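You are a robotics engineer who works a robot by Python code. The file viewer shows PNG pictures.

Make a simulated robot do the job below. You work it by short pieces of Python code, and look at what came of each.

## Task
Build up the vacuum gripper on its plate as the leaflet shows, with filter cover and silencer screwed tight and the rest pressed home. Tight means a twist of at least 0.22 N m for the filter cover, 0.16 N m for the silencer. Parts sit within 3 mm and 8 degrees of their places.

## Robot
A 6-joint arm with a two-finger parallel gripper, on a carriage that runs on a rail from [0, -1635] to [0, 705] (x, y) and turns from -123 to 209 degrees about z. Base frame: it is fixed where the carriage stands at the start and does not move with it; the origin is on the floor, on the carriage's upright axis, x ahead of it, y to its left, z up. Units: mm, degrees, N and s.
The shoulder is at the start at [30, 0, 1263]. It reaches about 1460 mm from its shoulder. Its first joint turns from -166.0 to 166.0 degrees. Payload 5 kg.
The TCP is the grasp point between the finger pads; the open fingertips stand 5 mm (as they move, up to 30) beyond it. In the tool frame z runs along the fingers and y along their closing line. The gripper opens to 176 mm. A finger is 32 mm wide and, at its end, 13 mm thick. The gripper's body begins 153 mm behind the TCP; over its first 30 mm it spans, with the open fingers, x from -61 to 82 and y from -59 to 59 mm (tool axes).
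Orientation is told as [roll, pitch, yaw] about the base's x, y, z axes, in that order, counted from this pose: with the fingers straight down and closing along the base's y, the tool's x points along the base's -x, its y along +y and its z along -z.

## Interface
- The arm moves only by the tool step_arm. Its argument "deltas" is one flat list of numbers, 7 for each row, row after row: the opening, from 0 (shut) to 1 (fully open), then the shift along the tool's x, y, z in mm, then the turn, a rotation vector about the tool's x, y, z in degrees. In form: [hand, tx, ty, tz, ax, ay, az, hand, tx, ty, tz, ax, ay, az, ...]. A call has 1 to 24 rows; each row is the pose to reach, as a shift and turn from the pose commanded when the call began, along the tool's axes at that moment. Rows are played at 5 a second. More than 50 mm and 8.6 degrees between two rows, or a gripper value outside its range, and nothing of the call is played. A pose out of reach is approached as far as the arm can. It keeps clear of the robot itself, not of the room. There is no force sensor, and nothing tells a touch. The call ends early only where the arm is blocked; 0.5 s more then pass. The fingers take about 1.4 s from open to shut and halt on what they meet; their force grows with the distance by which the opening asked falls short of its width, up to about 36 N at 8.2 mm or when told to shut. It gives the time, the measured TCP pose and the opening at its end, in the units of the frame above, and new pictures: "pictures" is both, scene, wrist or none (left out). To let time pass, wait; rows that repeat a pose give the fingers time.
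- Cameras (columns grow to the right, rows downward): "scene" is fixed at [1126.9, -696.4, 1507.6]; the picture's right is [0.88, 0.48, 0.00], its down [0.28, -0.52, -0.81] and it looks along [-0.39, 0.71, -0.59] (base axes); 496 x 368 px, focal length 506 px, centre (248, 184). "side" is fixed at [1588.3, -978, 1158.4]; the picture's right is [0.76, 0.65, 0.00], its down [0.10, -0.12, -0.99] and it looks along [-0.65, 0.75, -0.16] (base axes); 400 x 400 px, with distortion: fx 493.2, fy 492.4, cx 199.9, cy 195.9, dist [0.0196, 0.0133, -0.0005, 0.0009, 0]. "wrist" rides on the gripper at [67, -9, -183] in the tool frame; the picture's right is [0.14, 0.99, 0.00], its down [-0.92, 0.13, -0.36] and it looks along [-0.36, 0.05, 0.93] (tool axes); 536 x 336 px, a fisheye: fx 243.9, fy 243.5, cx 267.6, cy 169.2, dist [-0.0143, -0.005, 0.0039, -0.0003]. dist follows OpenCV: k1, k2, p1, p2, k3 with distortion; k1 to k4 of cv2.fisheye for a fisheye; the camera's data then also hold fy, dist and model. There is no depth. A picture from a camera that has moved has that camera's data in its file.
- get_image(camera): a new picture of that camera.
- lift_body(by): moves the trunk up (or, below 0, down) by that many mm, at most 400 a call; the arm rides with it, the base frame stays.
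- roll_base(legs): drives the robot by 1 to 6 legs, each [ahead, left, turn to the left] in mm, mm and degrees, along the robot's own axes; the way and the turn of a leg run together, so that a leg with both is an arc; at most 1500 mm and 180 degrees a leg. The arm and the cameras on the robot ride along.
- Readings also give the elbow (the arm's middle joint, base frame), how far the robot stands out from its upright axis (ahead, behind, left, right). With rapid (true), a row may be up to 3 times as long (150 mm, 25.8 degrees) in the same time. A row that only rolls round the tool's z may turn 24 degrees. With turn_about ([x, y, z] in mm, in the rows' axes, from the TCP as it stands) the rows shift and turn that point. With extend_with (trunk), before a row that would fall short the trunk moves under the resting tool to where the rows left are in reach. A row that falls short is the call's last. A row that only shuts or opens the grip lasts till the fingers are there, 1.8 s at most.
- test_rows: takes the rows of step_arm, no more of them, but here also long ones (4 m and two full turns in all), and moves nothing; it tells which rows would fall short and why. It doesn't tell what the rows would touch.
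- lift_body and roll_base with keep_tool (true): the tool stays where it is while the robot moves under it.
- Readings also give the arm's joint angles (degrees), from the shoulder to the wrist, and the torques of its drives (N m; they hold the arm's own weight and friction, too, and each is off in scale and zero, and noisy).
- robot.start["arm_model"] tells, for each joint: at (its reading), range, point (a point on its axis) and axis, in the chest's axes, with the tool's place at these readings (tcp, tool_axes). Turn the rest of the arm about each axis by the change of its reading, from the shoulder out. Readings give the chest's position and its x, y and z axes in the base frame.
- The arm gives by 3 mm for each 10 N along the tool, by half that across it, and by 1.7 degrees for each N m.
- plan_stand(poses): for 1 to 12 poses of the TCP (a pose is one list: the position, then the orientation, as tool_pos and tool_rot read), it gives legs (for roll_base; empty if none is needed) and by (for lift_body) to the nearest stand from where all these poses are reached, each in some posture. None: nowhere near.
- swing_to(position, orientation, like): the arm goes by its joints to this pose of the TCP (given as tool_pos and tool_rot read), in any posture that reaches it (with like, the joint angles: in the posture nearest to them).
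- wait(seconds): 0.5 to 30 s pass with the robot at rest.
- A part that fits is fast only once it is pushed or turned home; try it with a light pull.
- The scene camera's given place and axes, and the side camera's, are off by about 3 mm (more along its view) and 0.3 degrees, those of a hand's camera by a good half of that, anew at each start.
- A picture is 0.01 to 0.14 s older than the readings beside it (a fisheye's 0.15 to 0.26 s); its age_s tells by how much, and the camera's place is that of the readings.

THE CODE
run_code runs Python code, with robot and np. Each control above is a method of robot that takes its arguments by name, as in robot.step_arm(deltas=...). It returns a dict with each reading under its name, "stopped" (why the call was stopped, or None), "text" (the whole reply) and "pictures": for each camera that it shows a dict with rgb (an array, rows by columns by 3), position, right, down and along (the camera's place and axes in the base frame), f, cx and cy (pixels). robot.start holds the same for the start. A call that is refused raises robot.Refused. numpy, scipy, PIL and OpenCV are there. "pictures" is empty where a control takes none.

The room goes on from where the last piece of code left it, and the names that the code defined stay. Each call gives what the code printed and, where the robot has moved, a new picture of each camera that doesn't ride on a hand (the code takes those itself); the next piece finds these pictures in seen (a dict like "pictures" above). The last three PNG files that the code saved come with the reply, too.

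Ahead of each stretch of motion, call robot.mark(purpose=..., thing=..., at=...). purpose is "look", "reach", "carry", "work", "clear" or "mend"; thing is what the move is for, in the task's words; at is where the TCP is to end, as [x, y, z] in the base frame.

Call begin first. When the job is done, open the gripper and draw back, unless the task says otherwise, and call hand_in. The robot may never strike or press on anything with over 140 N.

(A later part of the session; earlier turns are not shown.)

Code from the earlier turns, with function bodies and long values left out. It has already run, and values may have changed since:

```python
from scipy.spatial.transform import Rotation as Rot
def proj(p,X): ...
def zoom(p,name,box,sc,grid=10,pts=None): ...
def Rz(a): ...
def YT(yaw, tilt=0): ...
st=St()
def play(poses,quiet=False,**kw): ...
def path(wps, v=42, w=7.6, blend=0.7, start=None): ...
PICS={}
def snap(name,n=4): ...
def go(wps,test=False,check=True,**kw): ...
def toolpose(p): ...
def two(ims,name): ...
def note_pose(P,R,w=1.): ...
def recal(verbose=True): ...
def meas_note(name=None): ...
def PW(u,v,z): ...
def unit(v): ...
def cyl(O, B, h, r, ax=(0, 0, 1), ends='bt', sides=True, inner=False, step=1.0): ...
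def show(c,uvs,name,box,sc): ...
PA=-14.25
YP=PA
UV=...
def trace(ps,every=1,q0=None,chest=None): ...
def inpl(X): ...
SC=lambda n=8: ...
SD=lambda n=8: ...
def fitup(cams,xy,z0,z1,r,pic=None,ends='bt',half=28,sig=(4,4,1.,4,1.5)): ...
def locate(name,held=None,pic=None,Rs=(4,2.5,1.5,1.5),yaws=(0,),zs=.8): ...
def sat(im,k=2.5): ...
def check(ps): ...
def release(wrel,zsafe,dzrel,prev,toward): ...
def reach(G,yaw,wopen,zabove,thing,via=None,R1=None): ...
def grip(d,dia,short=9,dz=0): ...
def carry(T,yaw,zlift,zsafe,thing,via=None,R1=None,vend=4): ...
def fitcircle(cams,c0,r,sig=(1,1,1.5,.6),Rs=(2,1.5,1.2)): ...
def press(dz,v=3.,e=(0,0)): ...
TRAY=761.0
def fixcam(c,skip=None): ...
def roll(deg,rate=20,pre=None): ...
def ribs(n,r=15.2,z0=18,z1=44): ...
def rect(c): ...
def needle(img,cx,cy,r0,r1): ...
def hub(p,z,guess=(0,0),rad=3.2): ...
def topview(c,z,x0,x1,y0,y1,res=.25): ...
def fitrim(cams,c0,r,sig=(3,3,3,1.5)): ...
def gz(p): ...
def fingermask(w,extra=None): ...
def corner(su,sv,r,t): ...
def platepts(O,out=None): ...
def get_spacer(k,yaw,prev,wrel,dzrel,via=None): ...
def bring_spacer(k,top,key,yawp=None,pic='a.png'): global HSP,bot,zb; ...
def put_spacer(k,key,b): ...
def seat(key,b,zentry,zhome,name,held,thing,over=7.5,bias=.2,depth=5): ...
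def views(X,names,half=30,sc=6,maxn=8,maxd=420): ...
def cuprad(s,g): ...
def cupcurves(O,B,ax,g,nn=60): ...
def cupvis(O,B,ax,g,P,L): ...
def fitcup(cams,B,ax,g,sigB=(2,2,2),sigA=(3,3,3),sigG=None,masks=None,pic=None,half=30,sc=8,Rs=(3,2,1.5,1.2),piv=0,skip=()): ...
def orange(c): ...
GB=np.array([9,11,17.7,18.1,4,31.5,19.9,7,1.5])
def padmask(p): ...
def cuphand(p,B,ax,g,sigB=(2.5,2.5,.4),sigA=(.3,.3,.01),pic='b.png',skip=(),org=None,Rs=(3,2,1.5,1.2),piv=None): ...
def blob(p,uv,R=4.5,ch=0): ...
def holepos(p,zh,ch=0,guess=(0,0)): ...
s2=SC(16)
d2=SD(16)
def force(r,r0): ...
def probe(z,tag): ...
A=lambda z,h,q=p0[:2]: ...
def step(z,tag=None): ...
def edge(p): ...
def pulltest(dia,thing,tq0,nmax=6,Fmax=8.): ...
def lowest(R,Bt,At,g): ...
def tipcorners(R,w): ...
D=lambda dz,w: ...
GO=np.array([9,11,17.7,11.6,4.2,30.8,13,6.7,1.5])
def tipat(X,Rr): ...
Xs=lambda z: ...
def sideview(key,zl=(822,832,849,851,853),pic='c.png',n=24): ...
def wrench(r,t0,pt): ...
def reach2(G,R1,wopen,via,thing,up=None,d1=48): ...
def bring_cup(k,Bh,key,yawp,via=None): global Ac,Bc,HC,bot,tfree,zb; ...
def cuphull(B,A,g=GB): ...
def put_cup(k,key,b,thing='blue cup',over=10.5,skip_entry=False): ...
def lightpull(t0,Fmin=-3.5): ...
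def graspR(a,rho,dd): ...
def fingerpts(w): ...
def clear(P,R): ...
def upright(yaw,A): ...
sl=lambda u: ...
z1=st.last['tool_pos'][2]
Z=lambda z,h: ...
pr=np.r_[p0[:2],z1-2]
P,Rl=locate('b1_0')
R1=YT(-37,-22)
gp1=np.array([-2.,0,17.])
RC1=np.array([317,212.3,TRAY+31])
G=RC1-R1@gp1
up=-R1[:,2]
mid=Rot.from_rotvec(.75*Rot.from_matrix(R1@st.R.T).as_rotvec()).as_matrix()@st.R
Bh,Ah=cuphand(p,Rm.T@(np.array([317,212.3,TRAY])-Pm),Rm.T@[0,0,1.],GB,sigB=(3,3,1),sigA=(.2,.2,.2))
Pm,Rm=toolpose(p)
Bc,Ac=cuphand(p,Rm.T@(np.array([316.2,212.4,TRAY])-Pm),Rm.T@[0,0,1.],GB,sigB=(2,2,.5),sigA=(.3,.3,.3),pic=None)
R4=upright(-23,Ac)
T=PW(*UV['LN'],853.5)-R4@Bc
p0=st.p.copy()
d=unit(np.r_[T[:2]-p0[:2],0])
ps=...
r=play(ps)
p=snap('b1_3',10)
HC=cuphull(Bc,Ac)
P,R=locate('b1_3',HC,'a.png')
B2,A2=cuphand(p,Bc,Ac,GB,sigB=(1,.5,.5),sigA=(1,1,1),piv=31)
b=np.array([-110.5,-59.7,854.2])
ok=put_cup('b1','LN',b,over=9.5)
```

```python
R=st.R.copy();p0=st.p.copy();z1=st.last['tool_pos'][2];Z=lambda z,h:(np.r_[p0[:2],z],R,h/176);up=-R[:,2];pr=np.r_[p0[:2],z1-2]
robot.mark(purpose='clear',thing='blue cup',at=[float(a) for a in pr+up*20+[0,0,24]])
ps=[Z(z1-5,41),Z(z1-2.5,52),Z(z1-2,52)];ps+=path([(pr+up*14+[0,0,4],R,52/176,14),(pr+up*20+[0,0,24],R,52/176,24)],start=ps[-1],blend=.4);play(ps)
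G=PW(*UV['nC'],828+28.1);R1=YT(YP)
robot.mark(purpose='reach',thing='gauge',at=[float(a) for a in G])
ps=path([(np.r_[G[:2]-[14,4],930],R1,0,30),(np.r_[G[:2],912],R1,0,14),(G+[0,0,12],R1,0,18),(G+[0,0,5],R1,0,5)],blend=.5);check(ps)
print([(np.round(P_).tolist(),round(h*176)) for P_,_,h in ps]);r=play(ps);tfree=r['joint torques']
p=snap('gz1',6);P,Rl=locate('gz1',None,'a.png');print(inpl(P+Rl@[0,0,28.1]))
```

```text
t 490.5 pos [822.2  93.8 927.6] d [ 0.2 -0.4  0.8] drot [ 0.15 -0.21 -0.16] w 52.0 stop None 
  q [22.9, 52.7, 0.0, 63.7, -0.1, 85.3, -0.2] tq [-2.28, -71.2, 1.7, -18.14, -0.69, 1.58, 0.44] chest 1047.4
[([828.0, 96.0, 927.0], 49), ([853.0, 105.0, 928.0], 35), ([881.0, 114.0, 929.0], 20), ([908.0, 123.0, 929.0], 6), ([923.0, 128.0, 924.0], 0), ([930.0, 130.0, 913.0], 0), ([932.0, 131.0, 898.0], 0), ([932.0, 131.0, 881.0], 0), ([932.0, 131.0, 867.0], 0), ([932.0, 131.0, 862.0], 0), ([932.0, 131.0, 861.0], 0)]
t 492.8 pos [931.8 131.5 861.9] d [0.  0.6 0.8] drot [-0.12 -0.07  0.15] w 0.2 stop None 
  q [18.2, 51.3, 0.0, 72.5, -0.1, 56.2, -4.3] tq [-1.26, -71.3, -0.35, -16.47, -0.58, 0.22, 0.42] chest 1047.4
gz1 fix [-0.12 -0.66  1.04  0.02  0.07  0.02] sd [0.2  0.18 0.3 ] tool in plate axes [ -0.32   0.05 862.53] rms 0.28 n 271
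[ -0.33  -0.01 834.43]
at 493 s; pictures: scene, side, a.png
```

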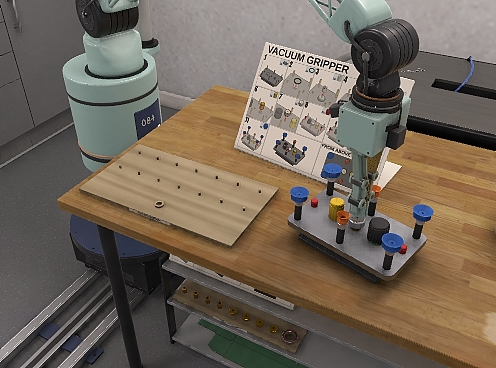

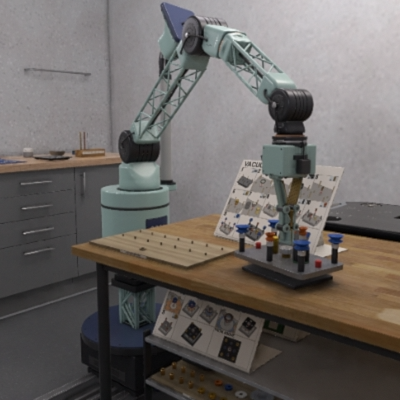

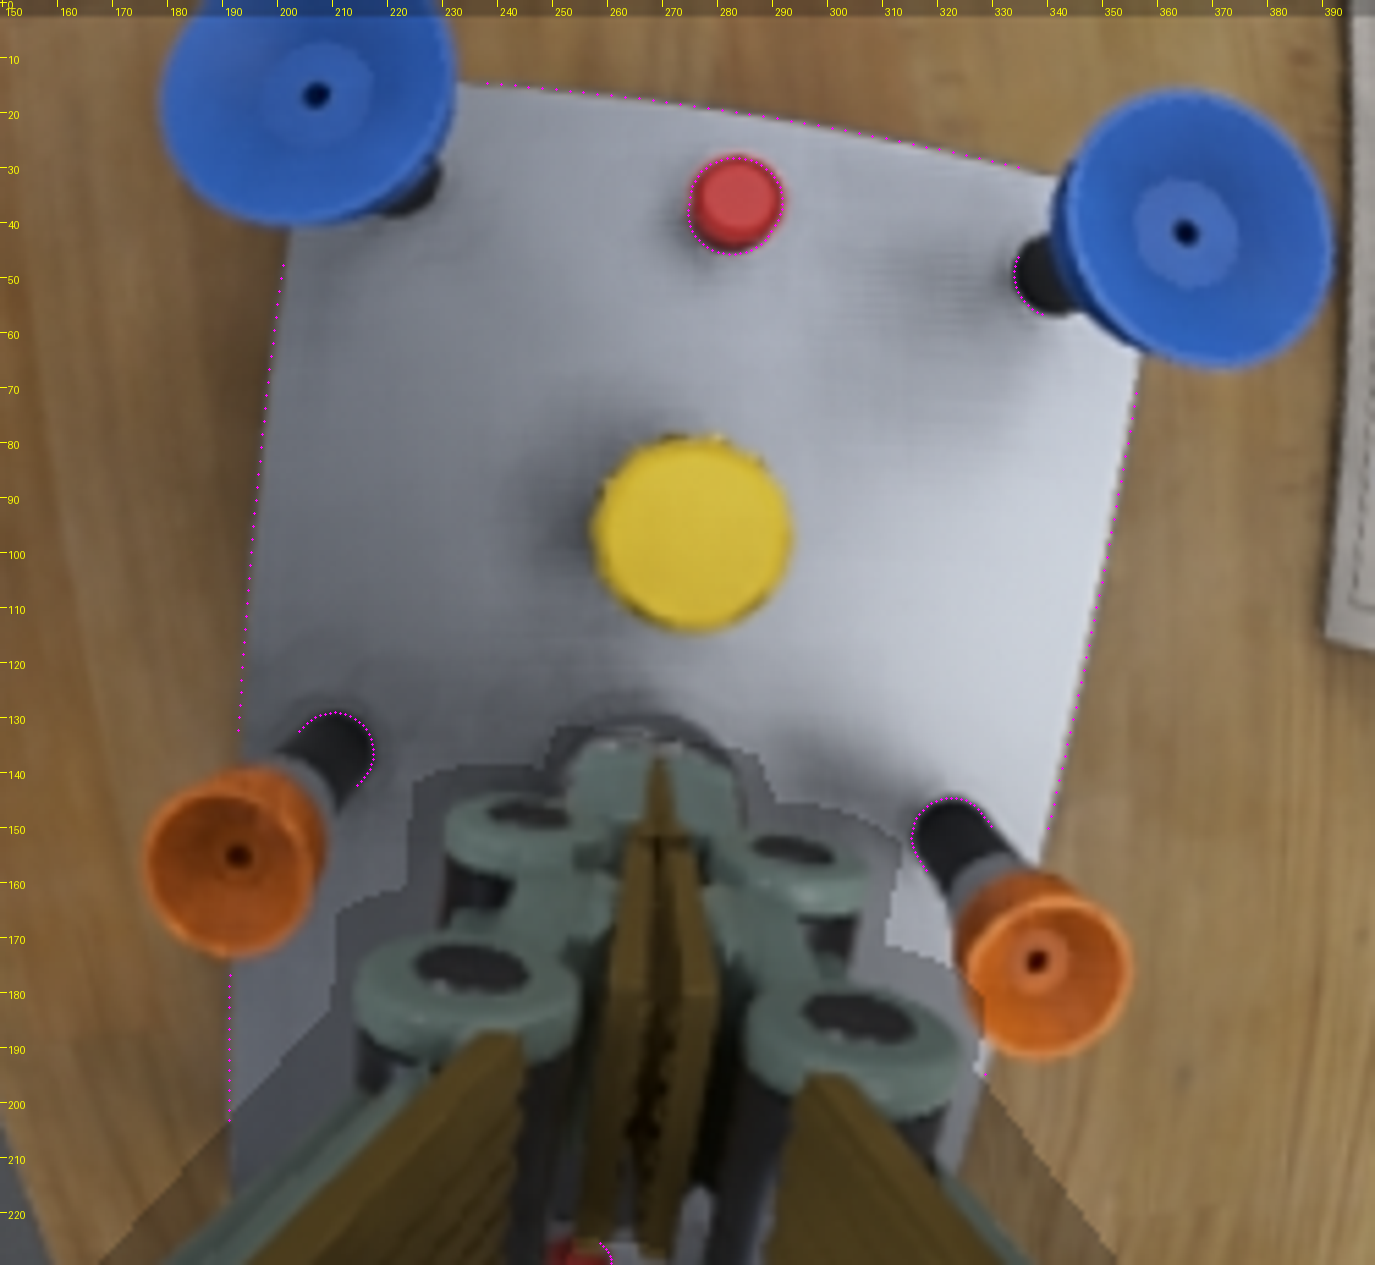

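```python
robot.mark(purpose='work',thing='gauge',at=[float(a) for a in G])
r=press(20.5,3.5);print(wrench(r,tfree,np.array([0,0,28.])),r['tool_pos'][2]-28.1)
E=np.array([935.,128,1030])
robot.mark(purpose='clear',thing='gauge',at=[float(a) for a in E])
r=go([(np.r_[st.p[:2],860],None,0,12),(np.r_[st.p[:2],925],None,0,26),(E-[0,0,8],None,1.,20),(E,None,1.,5)],blend=.5)
p=snap('end',10);s=SC(16);d=SD(16)
zoom(p,'a.png',(150,20,400,220),5.5,grid=0);zoom(s,'b.png',(275,150,445,290),8,grid=0);zoom(d,'c.png',(225,210,355,295),10,grid=0)
```

```text
t 494.3 pos [932.  130.  852.8] d [ 0.2 -0.9 12.2] drot [-0.24 -0.14  0.15] w 0.2 stop None 
  q [18.2, 51.9, 0.0, 72.6, -0.2, 55.5, -4.3] tq [-3.77, -48.05, 1.17, -8.17, -0.01, -0.34, 0.51] chest 1048.4
[-1.8 -2.  24. ] 824.6999999999999
t 497.2 pos [ 935.7  127.7 1029.9] d [ 0.7 -0.3 -0.1] drot [0.22 0.05 0.05] w 175.0 stop None 
  q [18.5, 45.7, 0.0, 62.7, 0.2, 71.7, -4.7] tq [-1.77, -67.95, 1.2, -20.06, -0.41, 0.17, 0.46] chest 1049.4
at 497 s; pictures: scene, side, a.png, b.png, c.png
```

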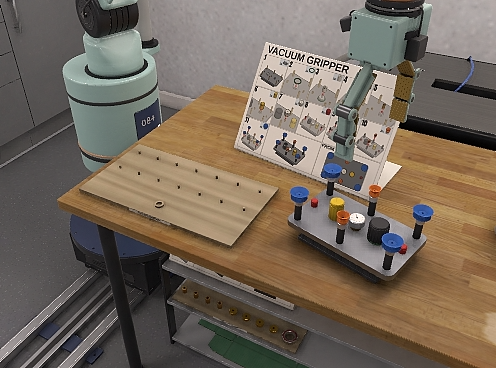

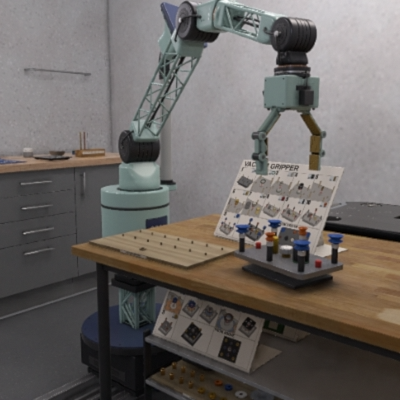

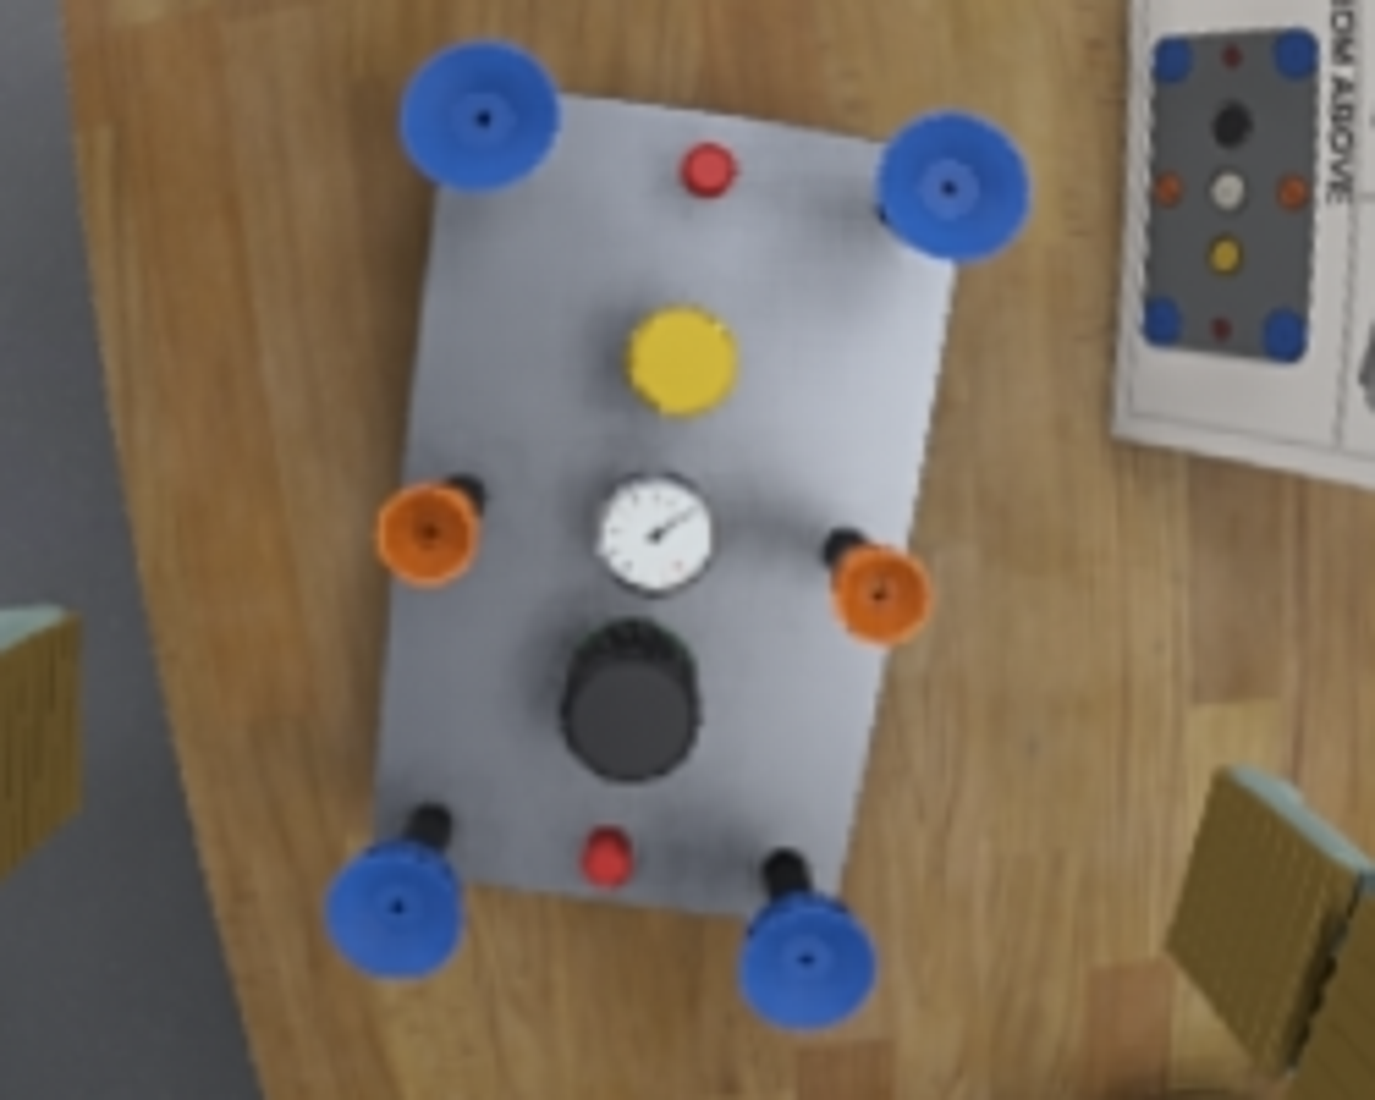

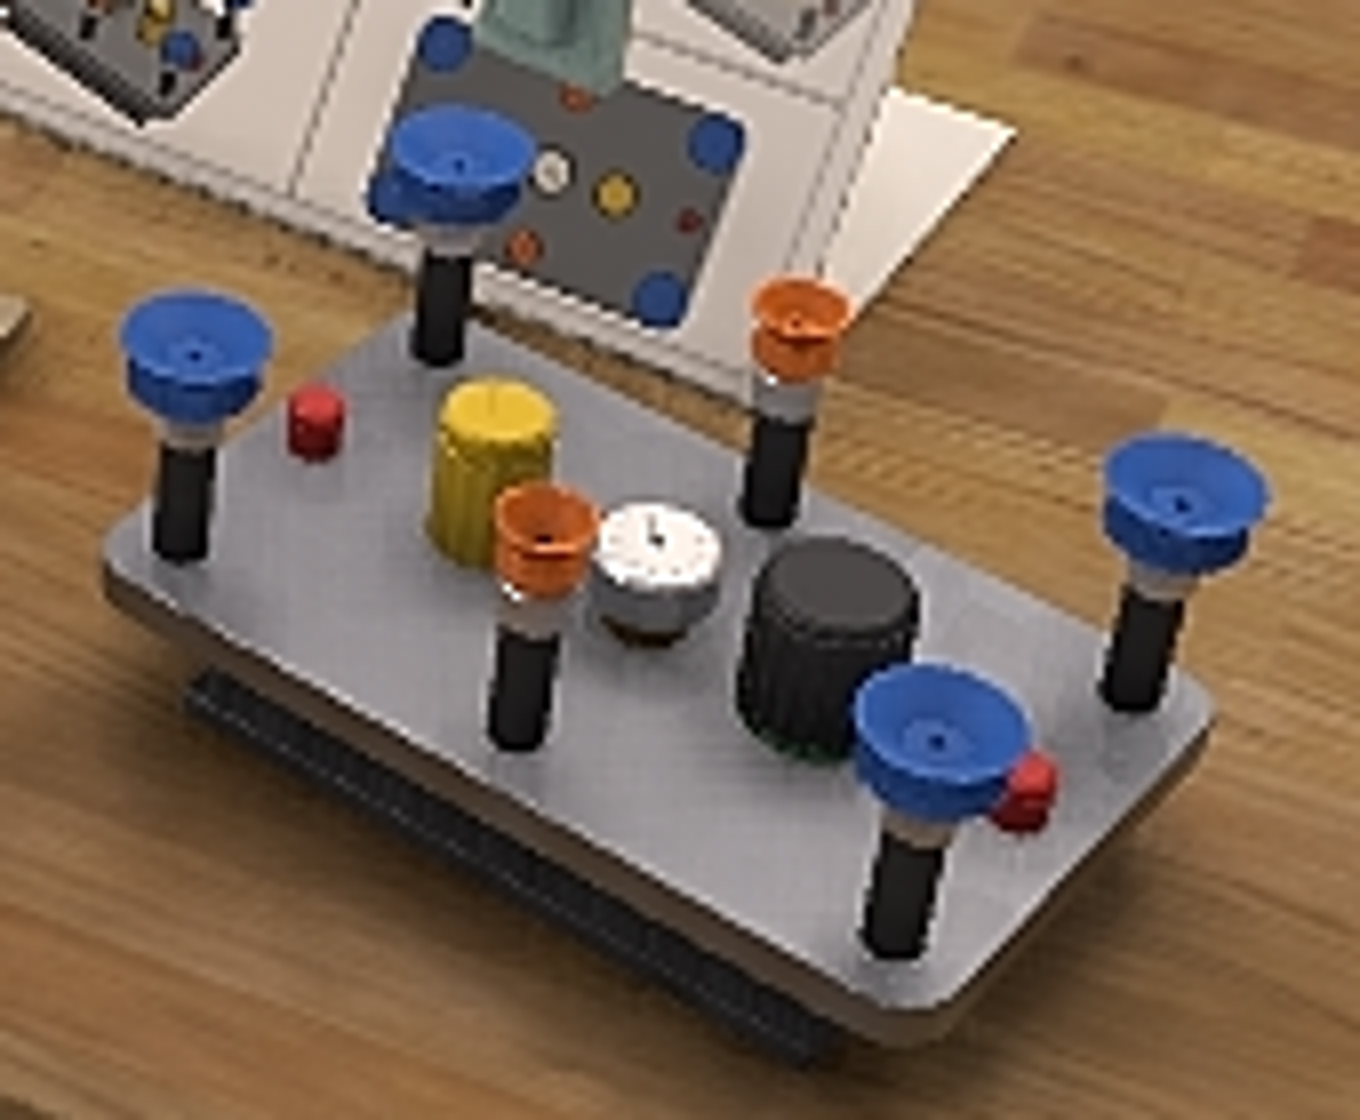

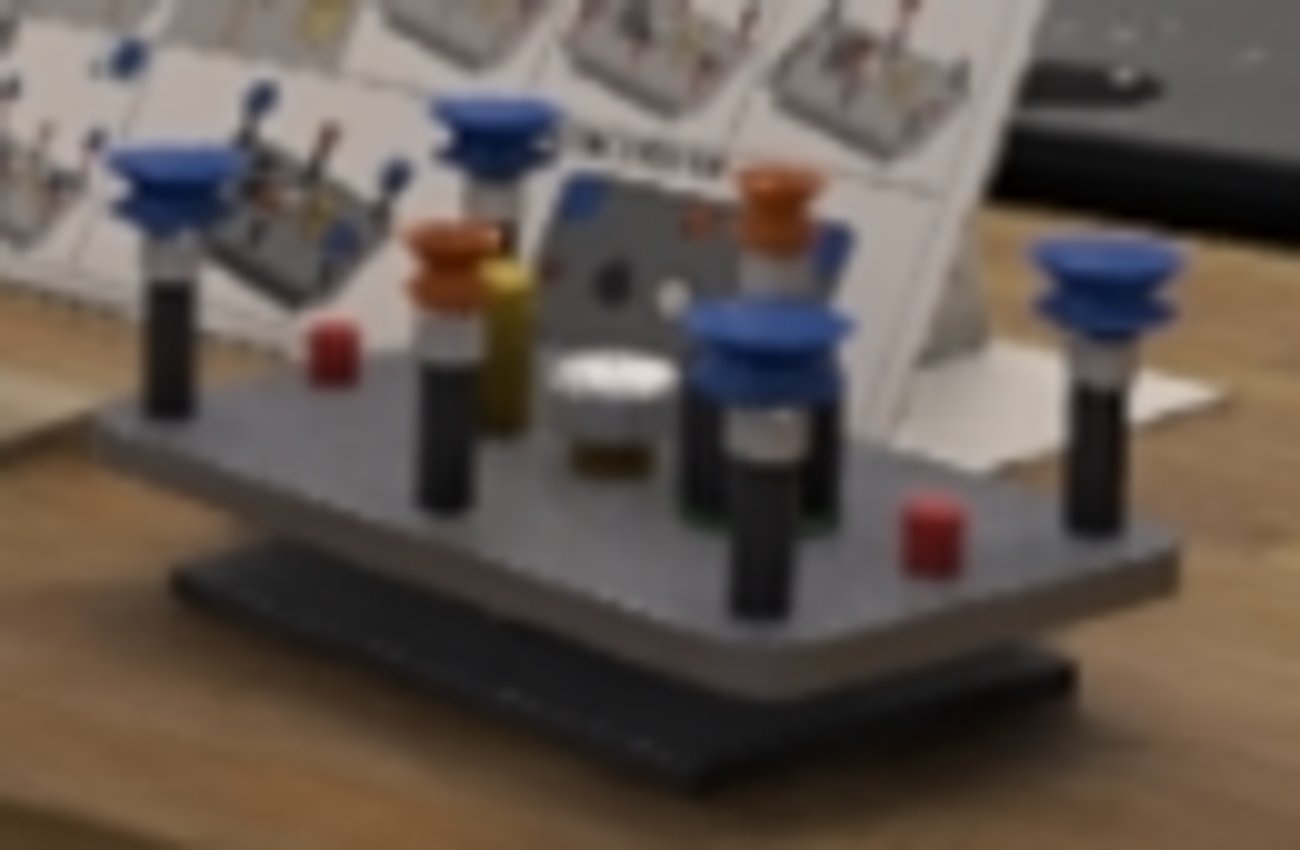

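```python
ims=[]
for c in(s2,s): u,v=proj(c,PW(0,0,818)).astype(int);ims.append(zoom(c,None,(u-13,v-14,u+13,v+14),14))
for c in(d2,d): u,v=proj(c,PW(0,0,818)).astype(int);ims.append(zoom(c,None,(u-13,v-14,u+13,v+14),14))
two(ims,'a.png')
for c0,c1 in((s2,s),(d2,d)):
    u,v=proj(c1,PW(0,0,818)).astype(int)
    for c in(c0,c1): print(c['rgb'][v-9:v+10,u-1:u+2].mean((1,2)).round().astype(int))
P,Rl=locate('end');cw=PICS['end']['cam']
for key in('LN','LF','RN','RF','MN','MF'):
    g=GO if key[0]=='M' else GB
    B_,A_,_=fitcup([cw,s,d],PW(*UV[key],838.8),[0,0,1],g,sigB=(1,1,2),sigA=(3,3,.01),pic=None,Rs=(2,1.5,1.2))
    print('   ',key,(inpl(B_)-[*UV[key],0]).round(1),'tilt',np.degrees(np.arccos(A_[2])).round(1))
for key in('nL','nR'): fitup([cw,s,d],PW(*UV[key],0),799,813.5,7.8)
```

```text
[138 135 118 216 189 187 191 115 199 218 212 197 235 143  61  75  74  72  70]
[147 145 122 251 228 221 225 133 228 247 242 232 238 138  64  78  77  75  73]
[ 42  56  69  71  69  79 133 178 189 170 125  84  75  73  68  44  24  25  34]
[ 41  56  69  71  68  82 148 202 213 186 129  85  76  74  69  45  24  26  37]
end fix [-0.3  -0.3  -0.48  0.    0.01 -0.  ] sd [0.52 0.48 0.44] tool in plate axes [   4.92   -2.52 1030.22] rms 0.22 n 384
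base [810.64  99.6  837.55] axis [-0.025 -0.011  1.   ] sd [0.45 0.48 0.28 0.89 0.91 0.01] g 
    LN [  0.5   0.  837.6] tilt 1.6
base [840.12 217.13 836.95] axis [-0.028 -0.001  1.   ] sd [0.34 0.49 0.33 0.92 0.58 0.01] g 
    LF [  0.2   0.8 837. ] tilt 1.6
base [1024.14   45.14  837.35] axis [ 0.008 -0.016  1.   ] sd [0.37 0.4  0.23 0.76 0.76 0.01] g 
    RN [  0.5  -0.2 837.4] tilt 1.0
base [1054.36  162.05  836.69] axis [ 0.006 -0.006  1.   ] sd [0.36 0.45 0.28 0.84 0.78 0.01] g 
    RF [  1.    0.1 836.7] tilt 0.5
base [917.75  72.67 837.42] axis [-0.035 -0.026  0.999] sd [0.44 0.55 0.27 1.15 0.96 0.01] g 
    MN [  0.8   0.3 837.4] tilt 2.5
base [946.66 189.02 836.98] axis [-0.035 -0.024  0.999] sd [0.42 0.58 0.35 1.09 0.93 0.01] g 
    MF [  0.2  -0.2 837. ] tilt 2.4
[824.79 158.52 798.03 811.19   7.64] [0.28 0.31 0.51 0.6  0.21]
[1039.56  103.45  797.65  809.      7.66] [0.27 0.33 0.47 0.59 0.23]
at 497 s; pictures: a.png
```

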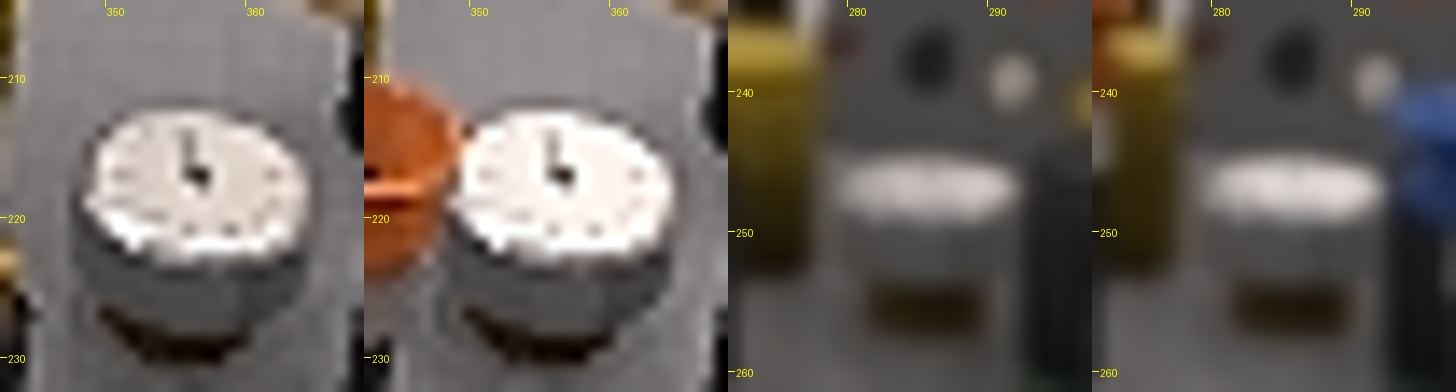

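```python
for key,nms in(('nL',('oi_7','b4_0','b2_3','b1_0')),('nR',('oi_7','b4_0','k4','b3_3'))):
    print(key);ims=[]
    for n in nms:
        c=PICS[n]['cam'];x=fitup([c],PW(*UV[key],0),799,812.5,7.8,sig=(.3,.3,1.5,4,.3));
        Pp,Tt=cyl(c['position'],[*PW(*UV[key],0)[:2],799],13.5,7.8,ends='bt',step=.8);u,v=proj(c,PW(*UV[key],806)).astype(int);ims.append(show(c,proj(c,Pp),None,(u-14,v-14,u+14,v+14),12))
    two(ims,'a.png' if key=='nL' else 'b.png')
ims=[]
for c in(s,d):
  for key in('nL','nR'):
    Pp,Tt=cyl(c['position'],[*PW(*UV[key],0)[:2],799],13.5,7.8,ends='bt',step=.8);u,v=proj(c,PW(*UV[key],806)).astype(int);ims.append(show(c,proj(c,Pp),None,(u-9,v-9,u+9,v+9),18))
two(ims,'c.png')
```

```text
nL
[824.92 158.21 800.1  814.2    7.59] [0.2  0.26 0.96 1.01 0.19]
[824.82 158.2  800.38 814.86   7.62] [0.2  0.27 1.04 1.12 0.2 ]
[825.1  158.19 800.   813.58   7.71] [0.26 0.21 0.72 0.69 0.18]
[825.1  158.23 799.91 813.47   7.73] [0.27 0.21 0.72 0.78 0.2 ]
nR
[1038.7   103.72  799.93  813.85    7.7 ] [0.27 0.2  0.89 0.92 0.19]
[1038.7   103.73  799.96  813.59    7.67] [0.27 0.21 0.91 0.95 0.21]
[1038.7   103.81  799.76  814.23    7.66] [0.25 0.19 1.01 1.06 0.18]
[1038.7   103.78  799.56  813.94    7.68] [0.24 0.2  1.13 1.29 0.19]
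at 497 s; pictures: a.png, b.png, c.png
```

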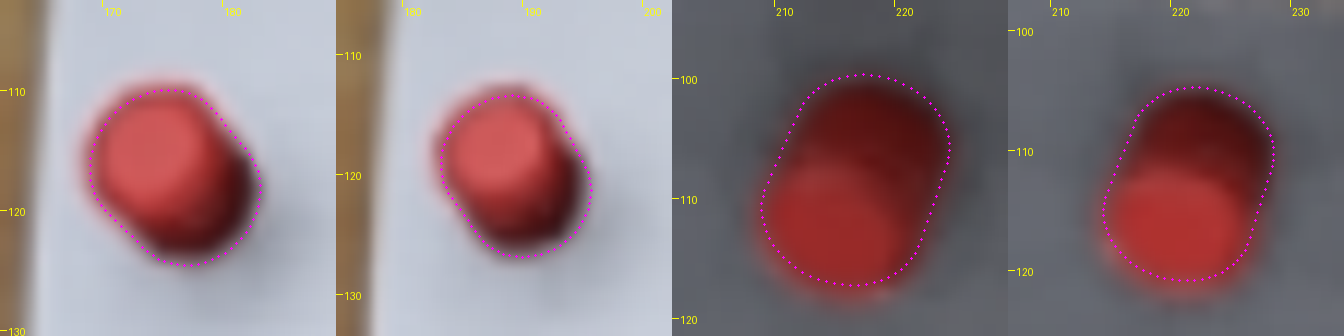

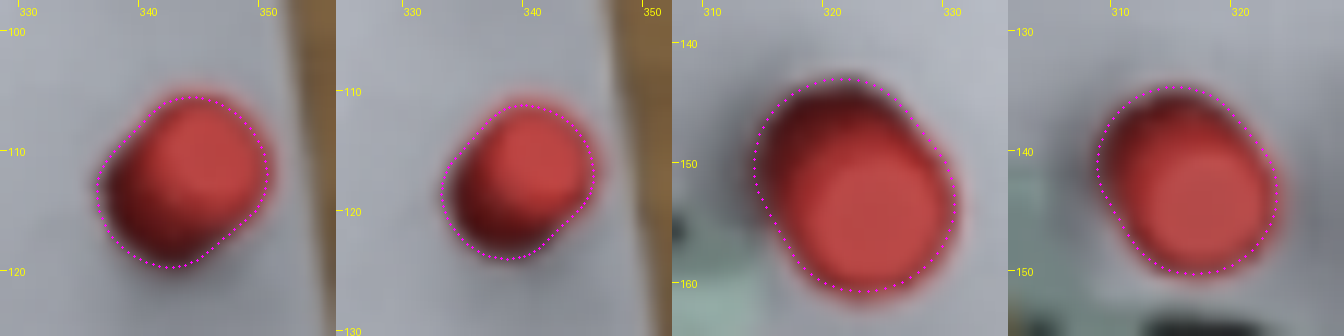

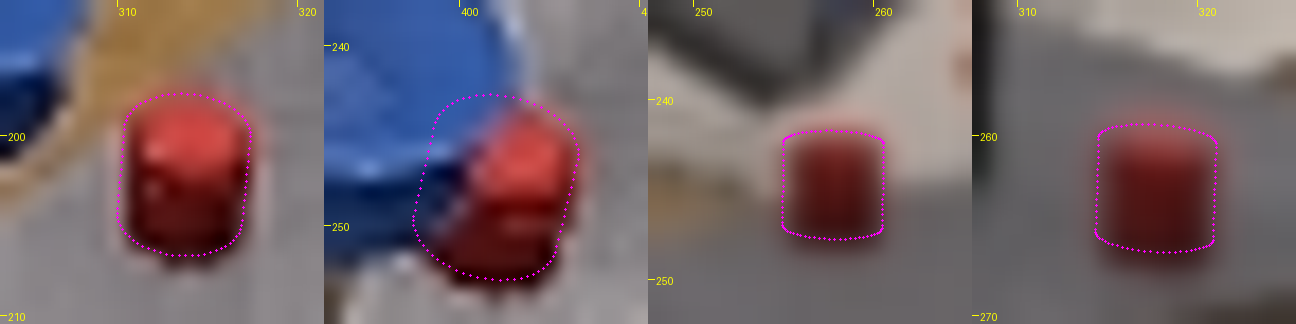

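Request:
hand_in()

```text
Handed in.
```

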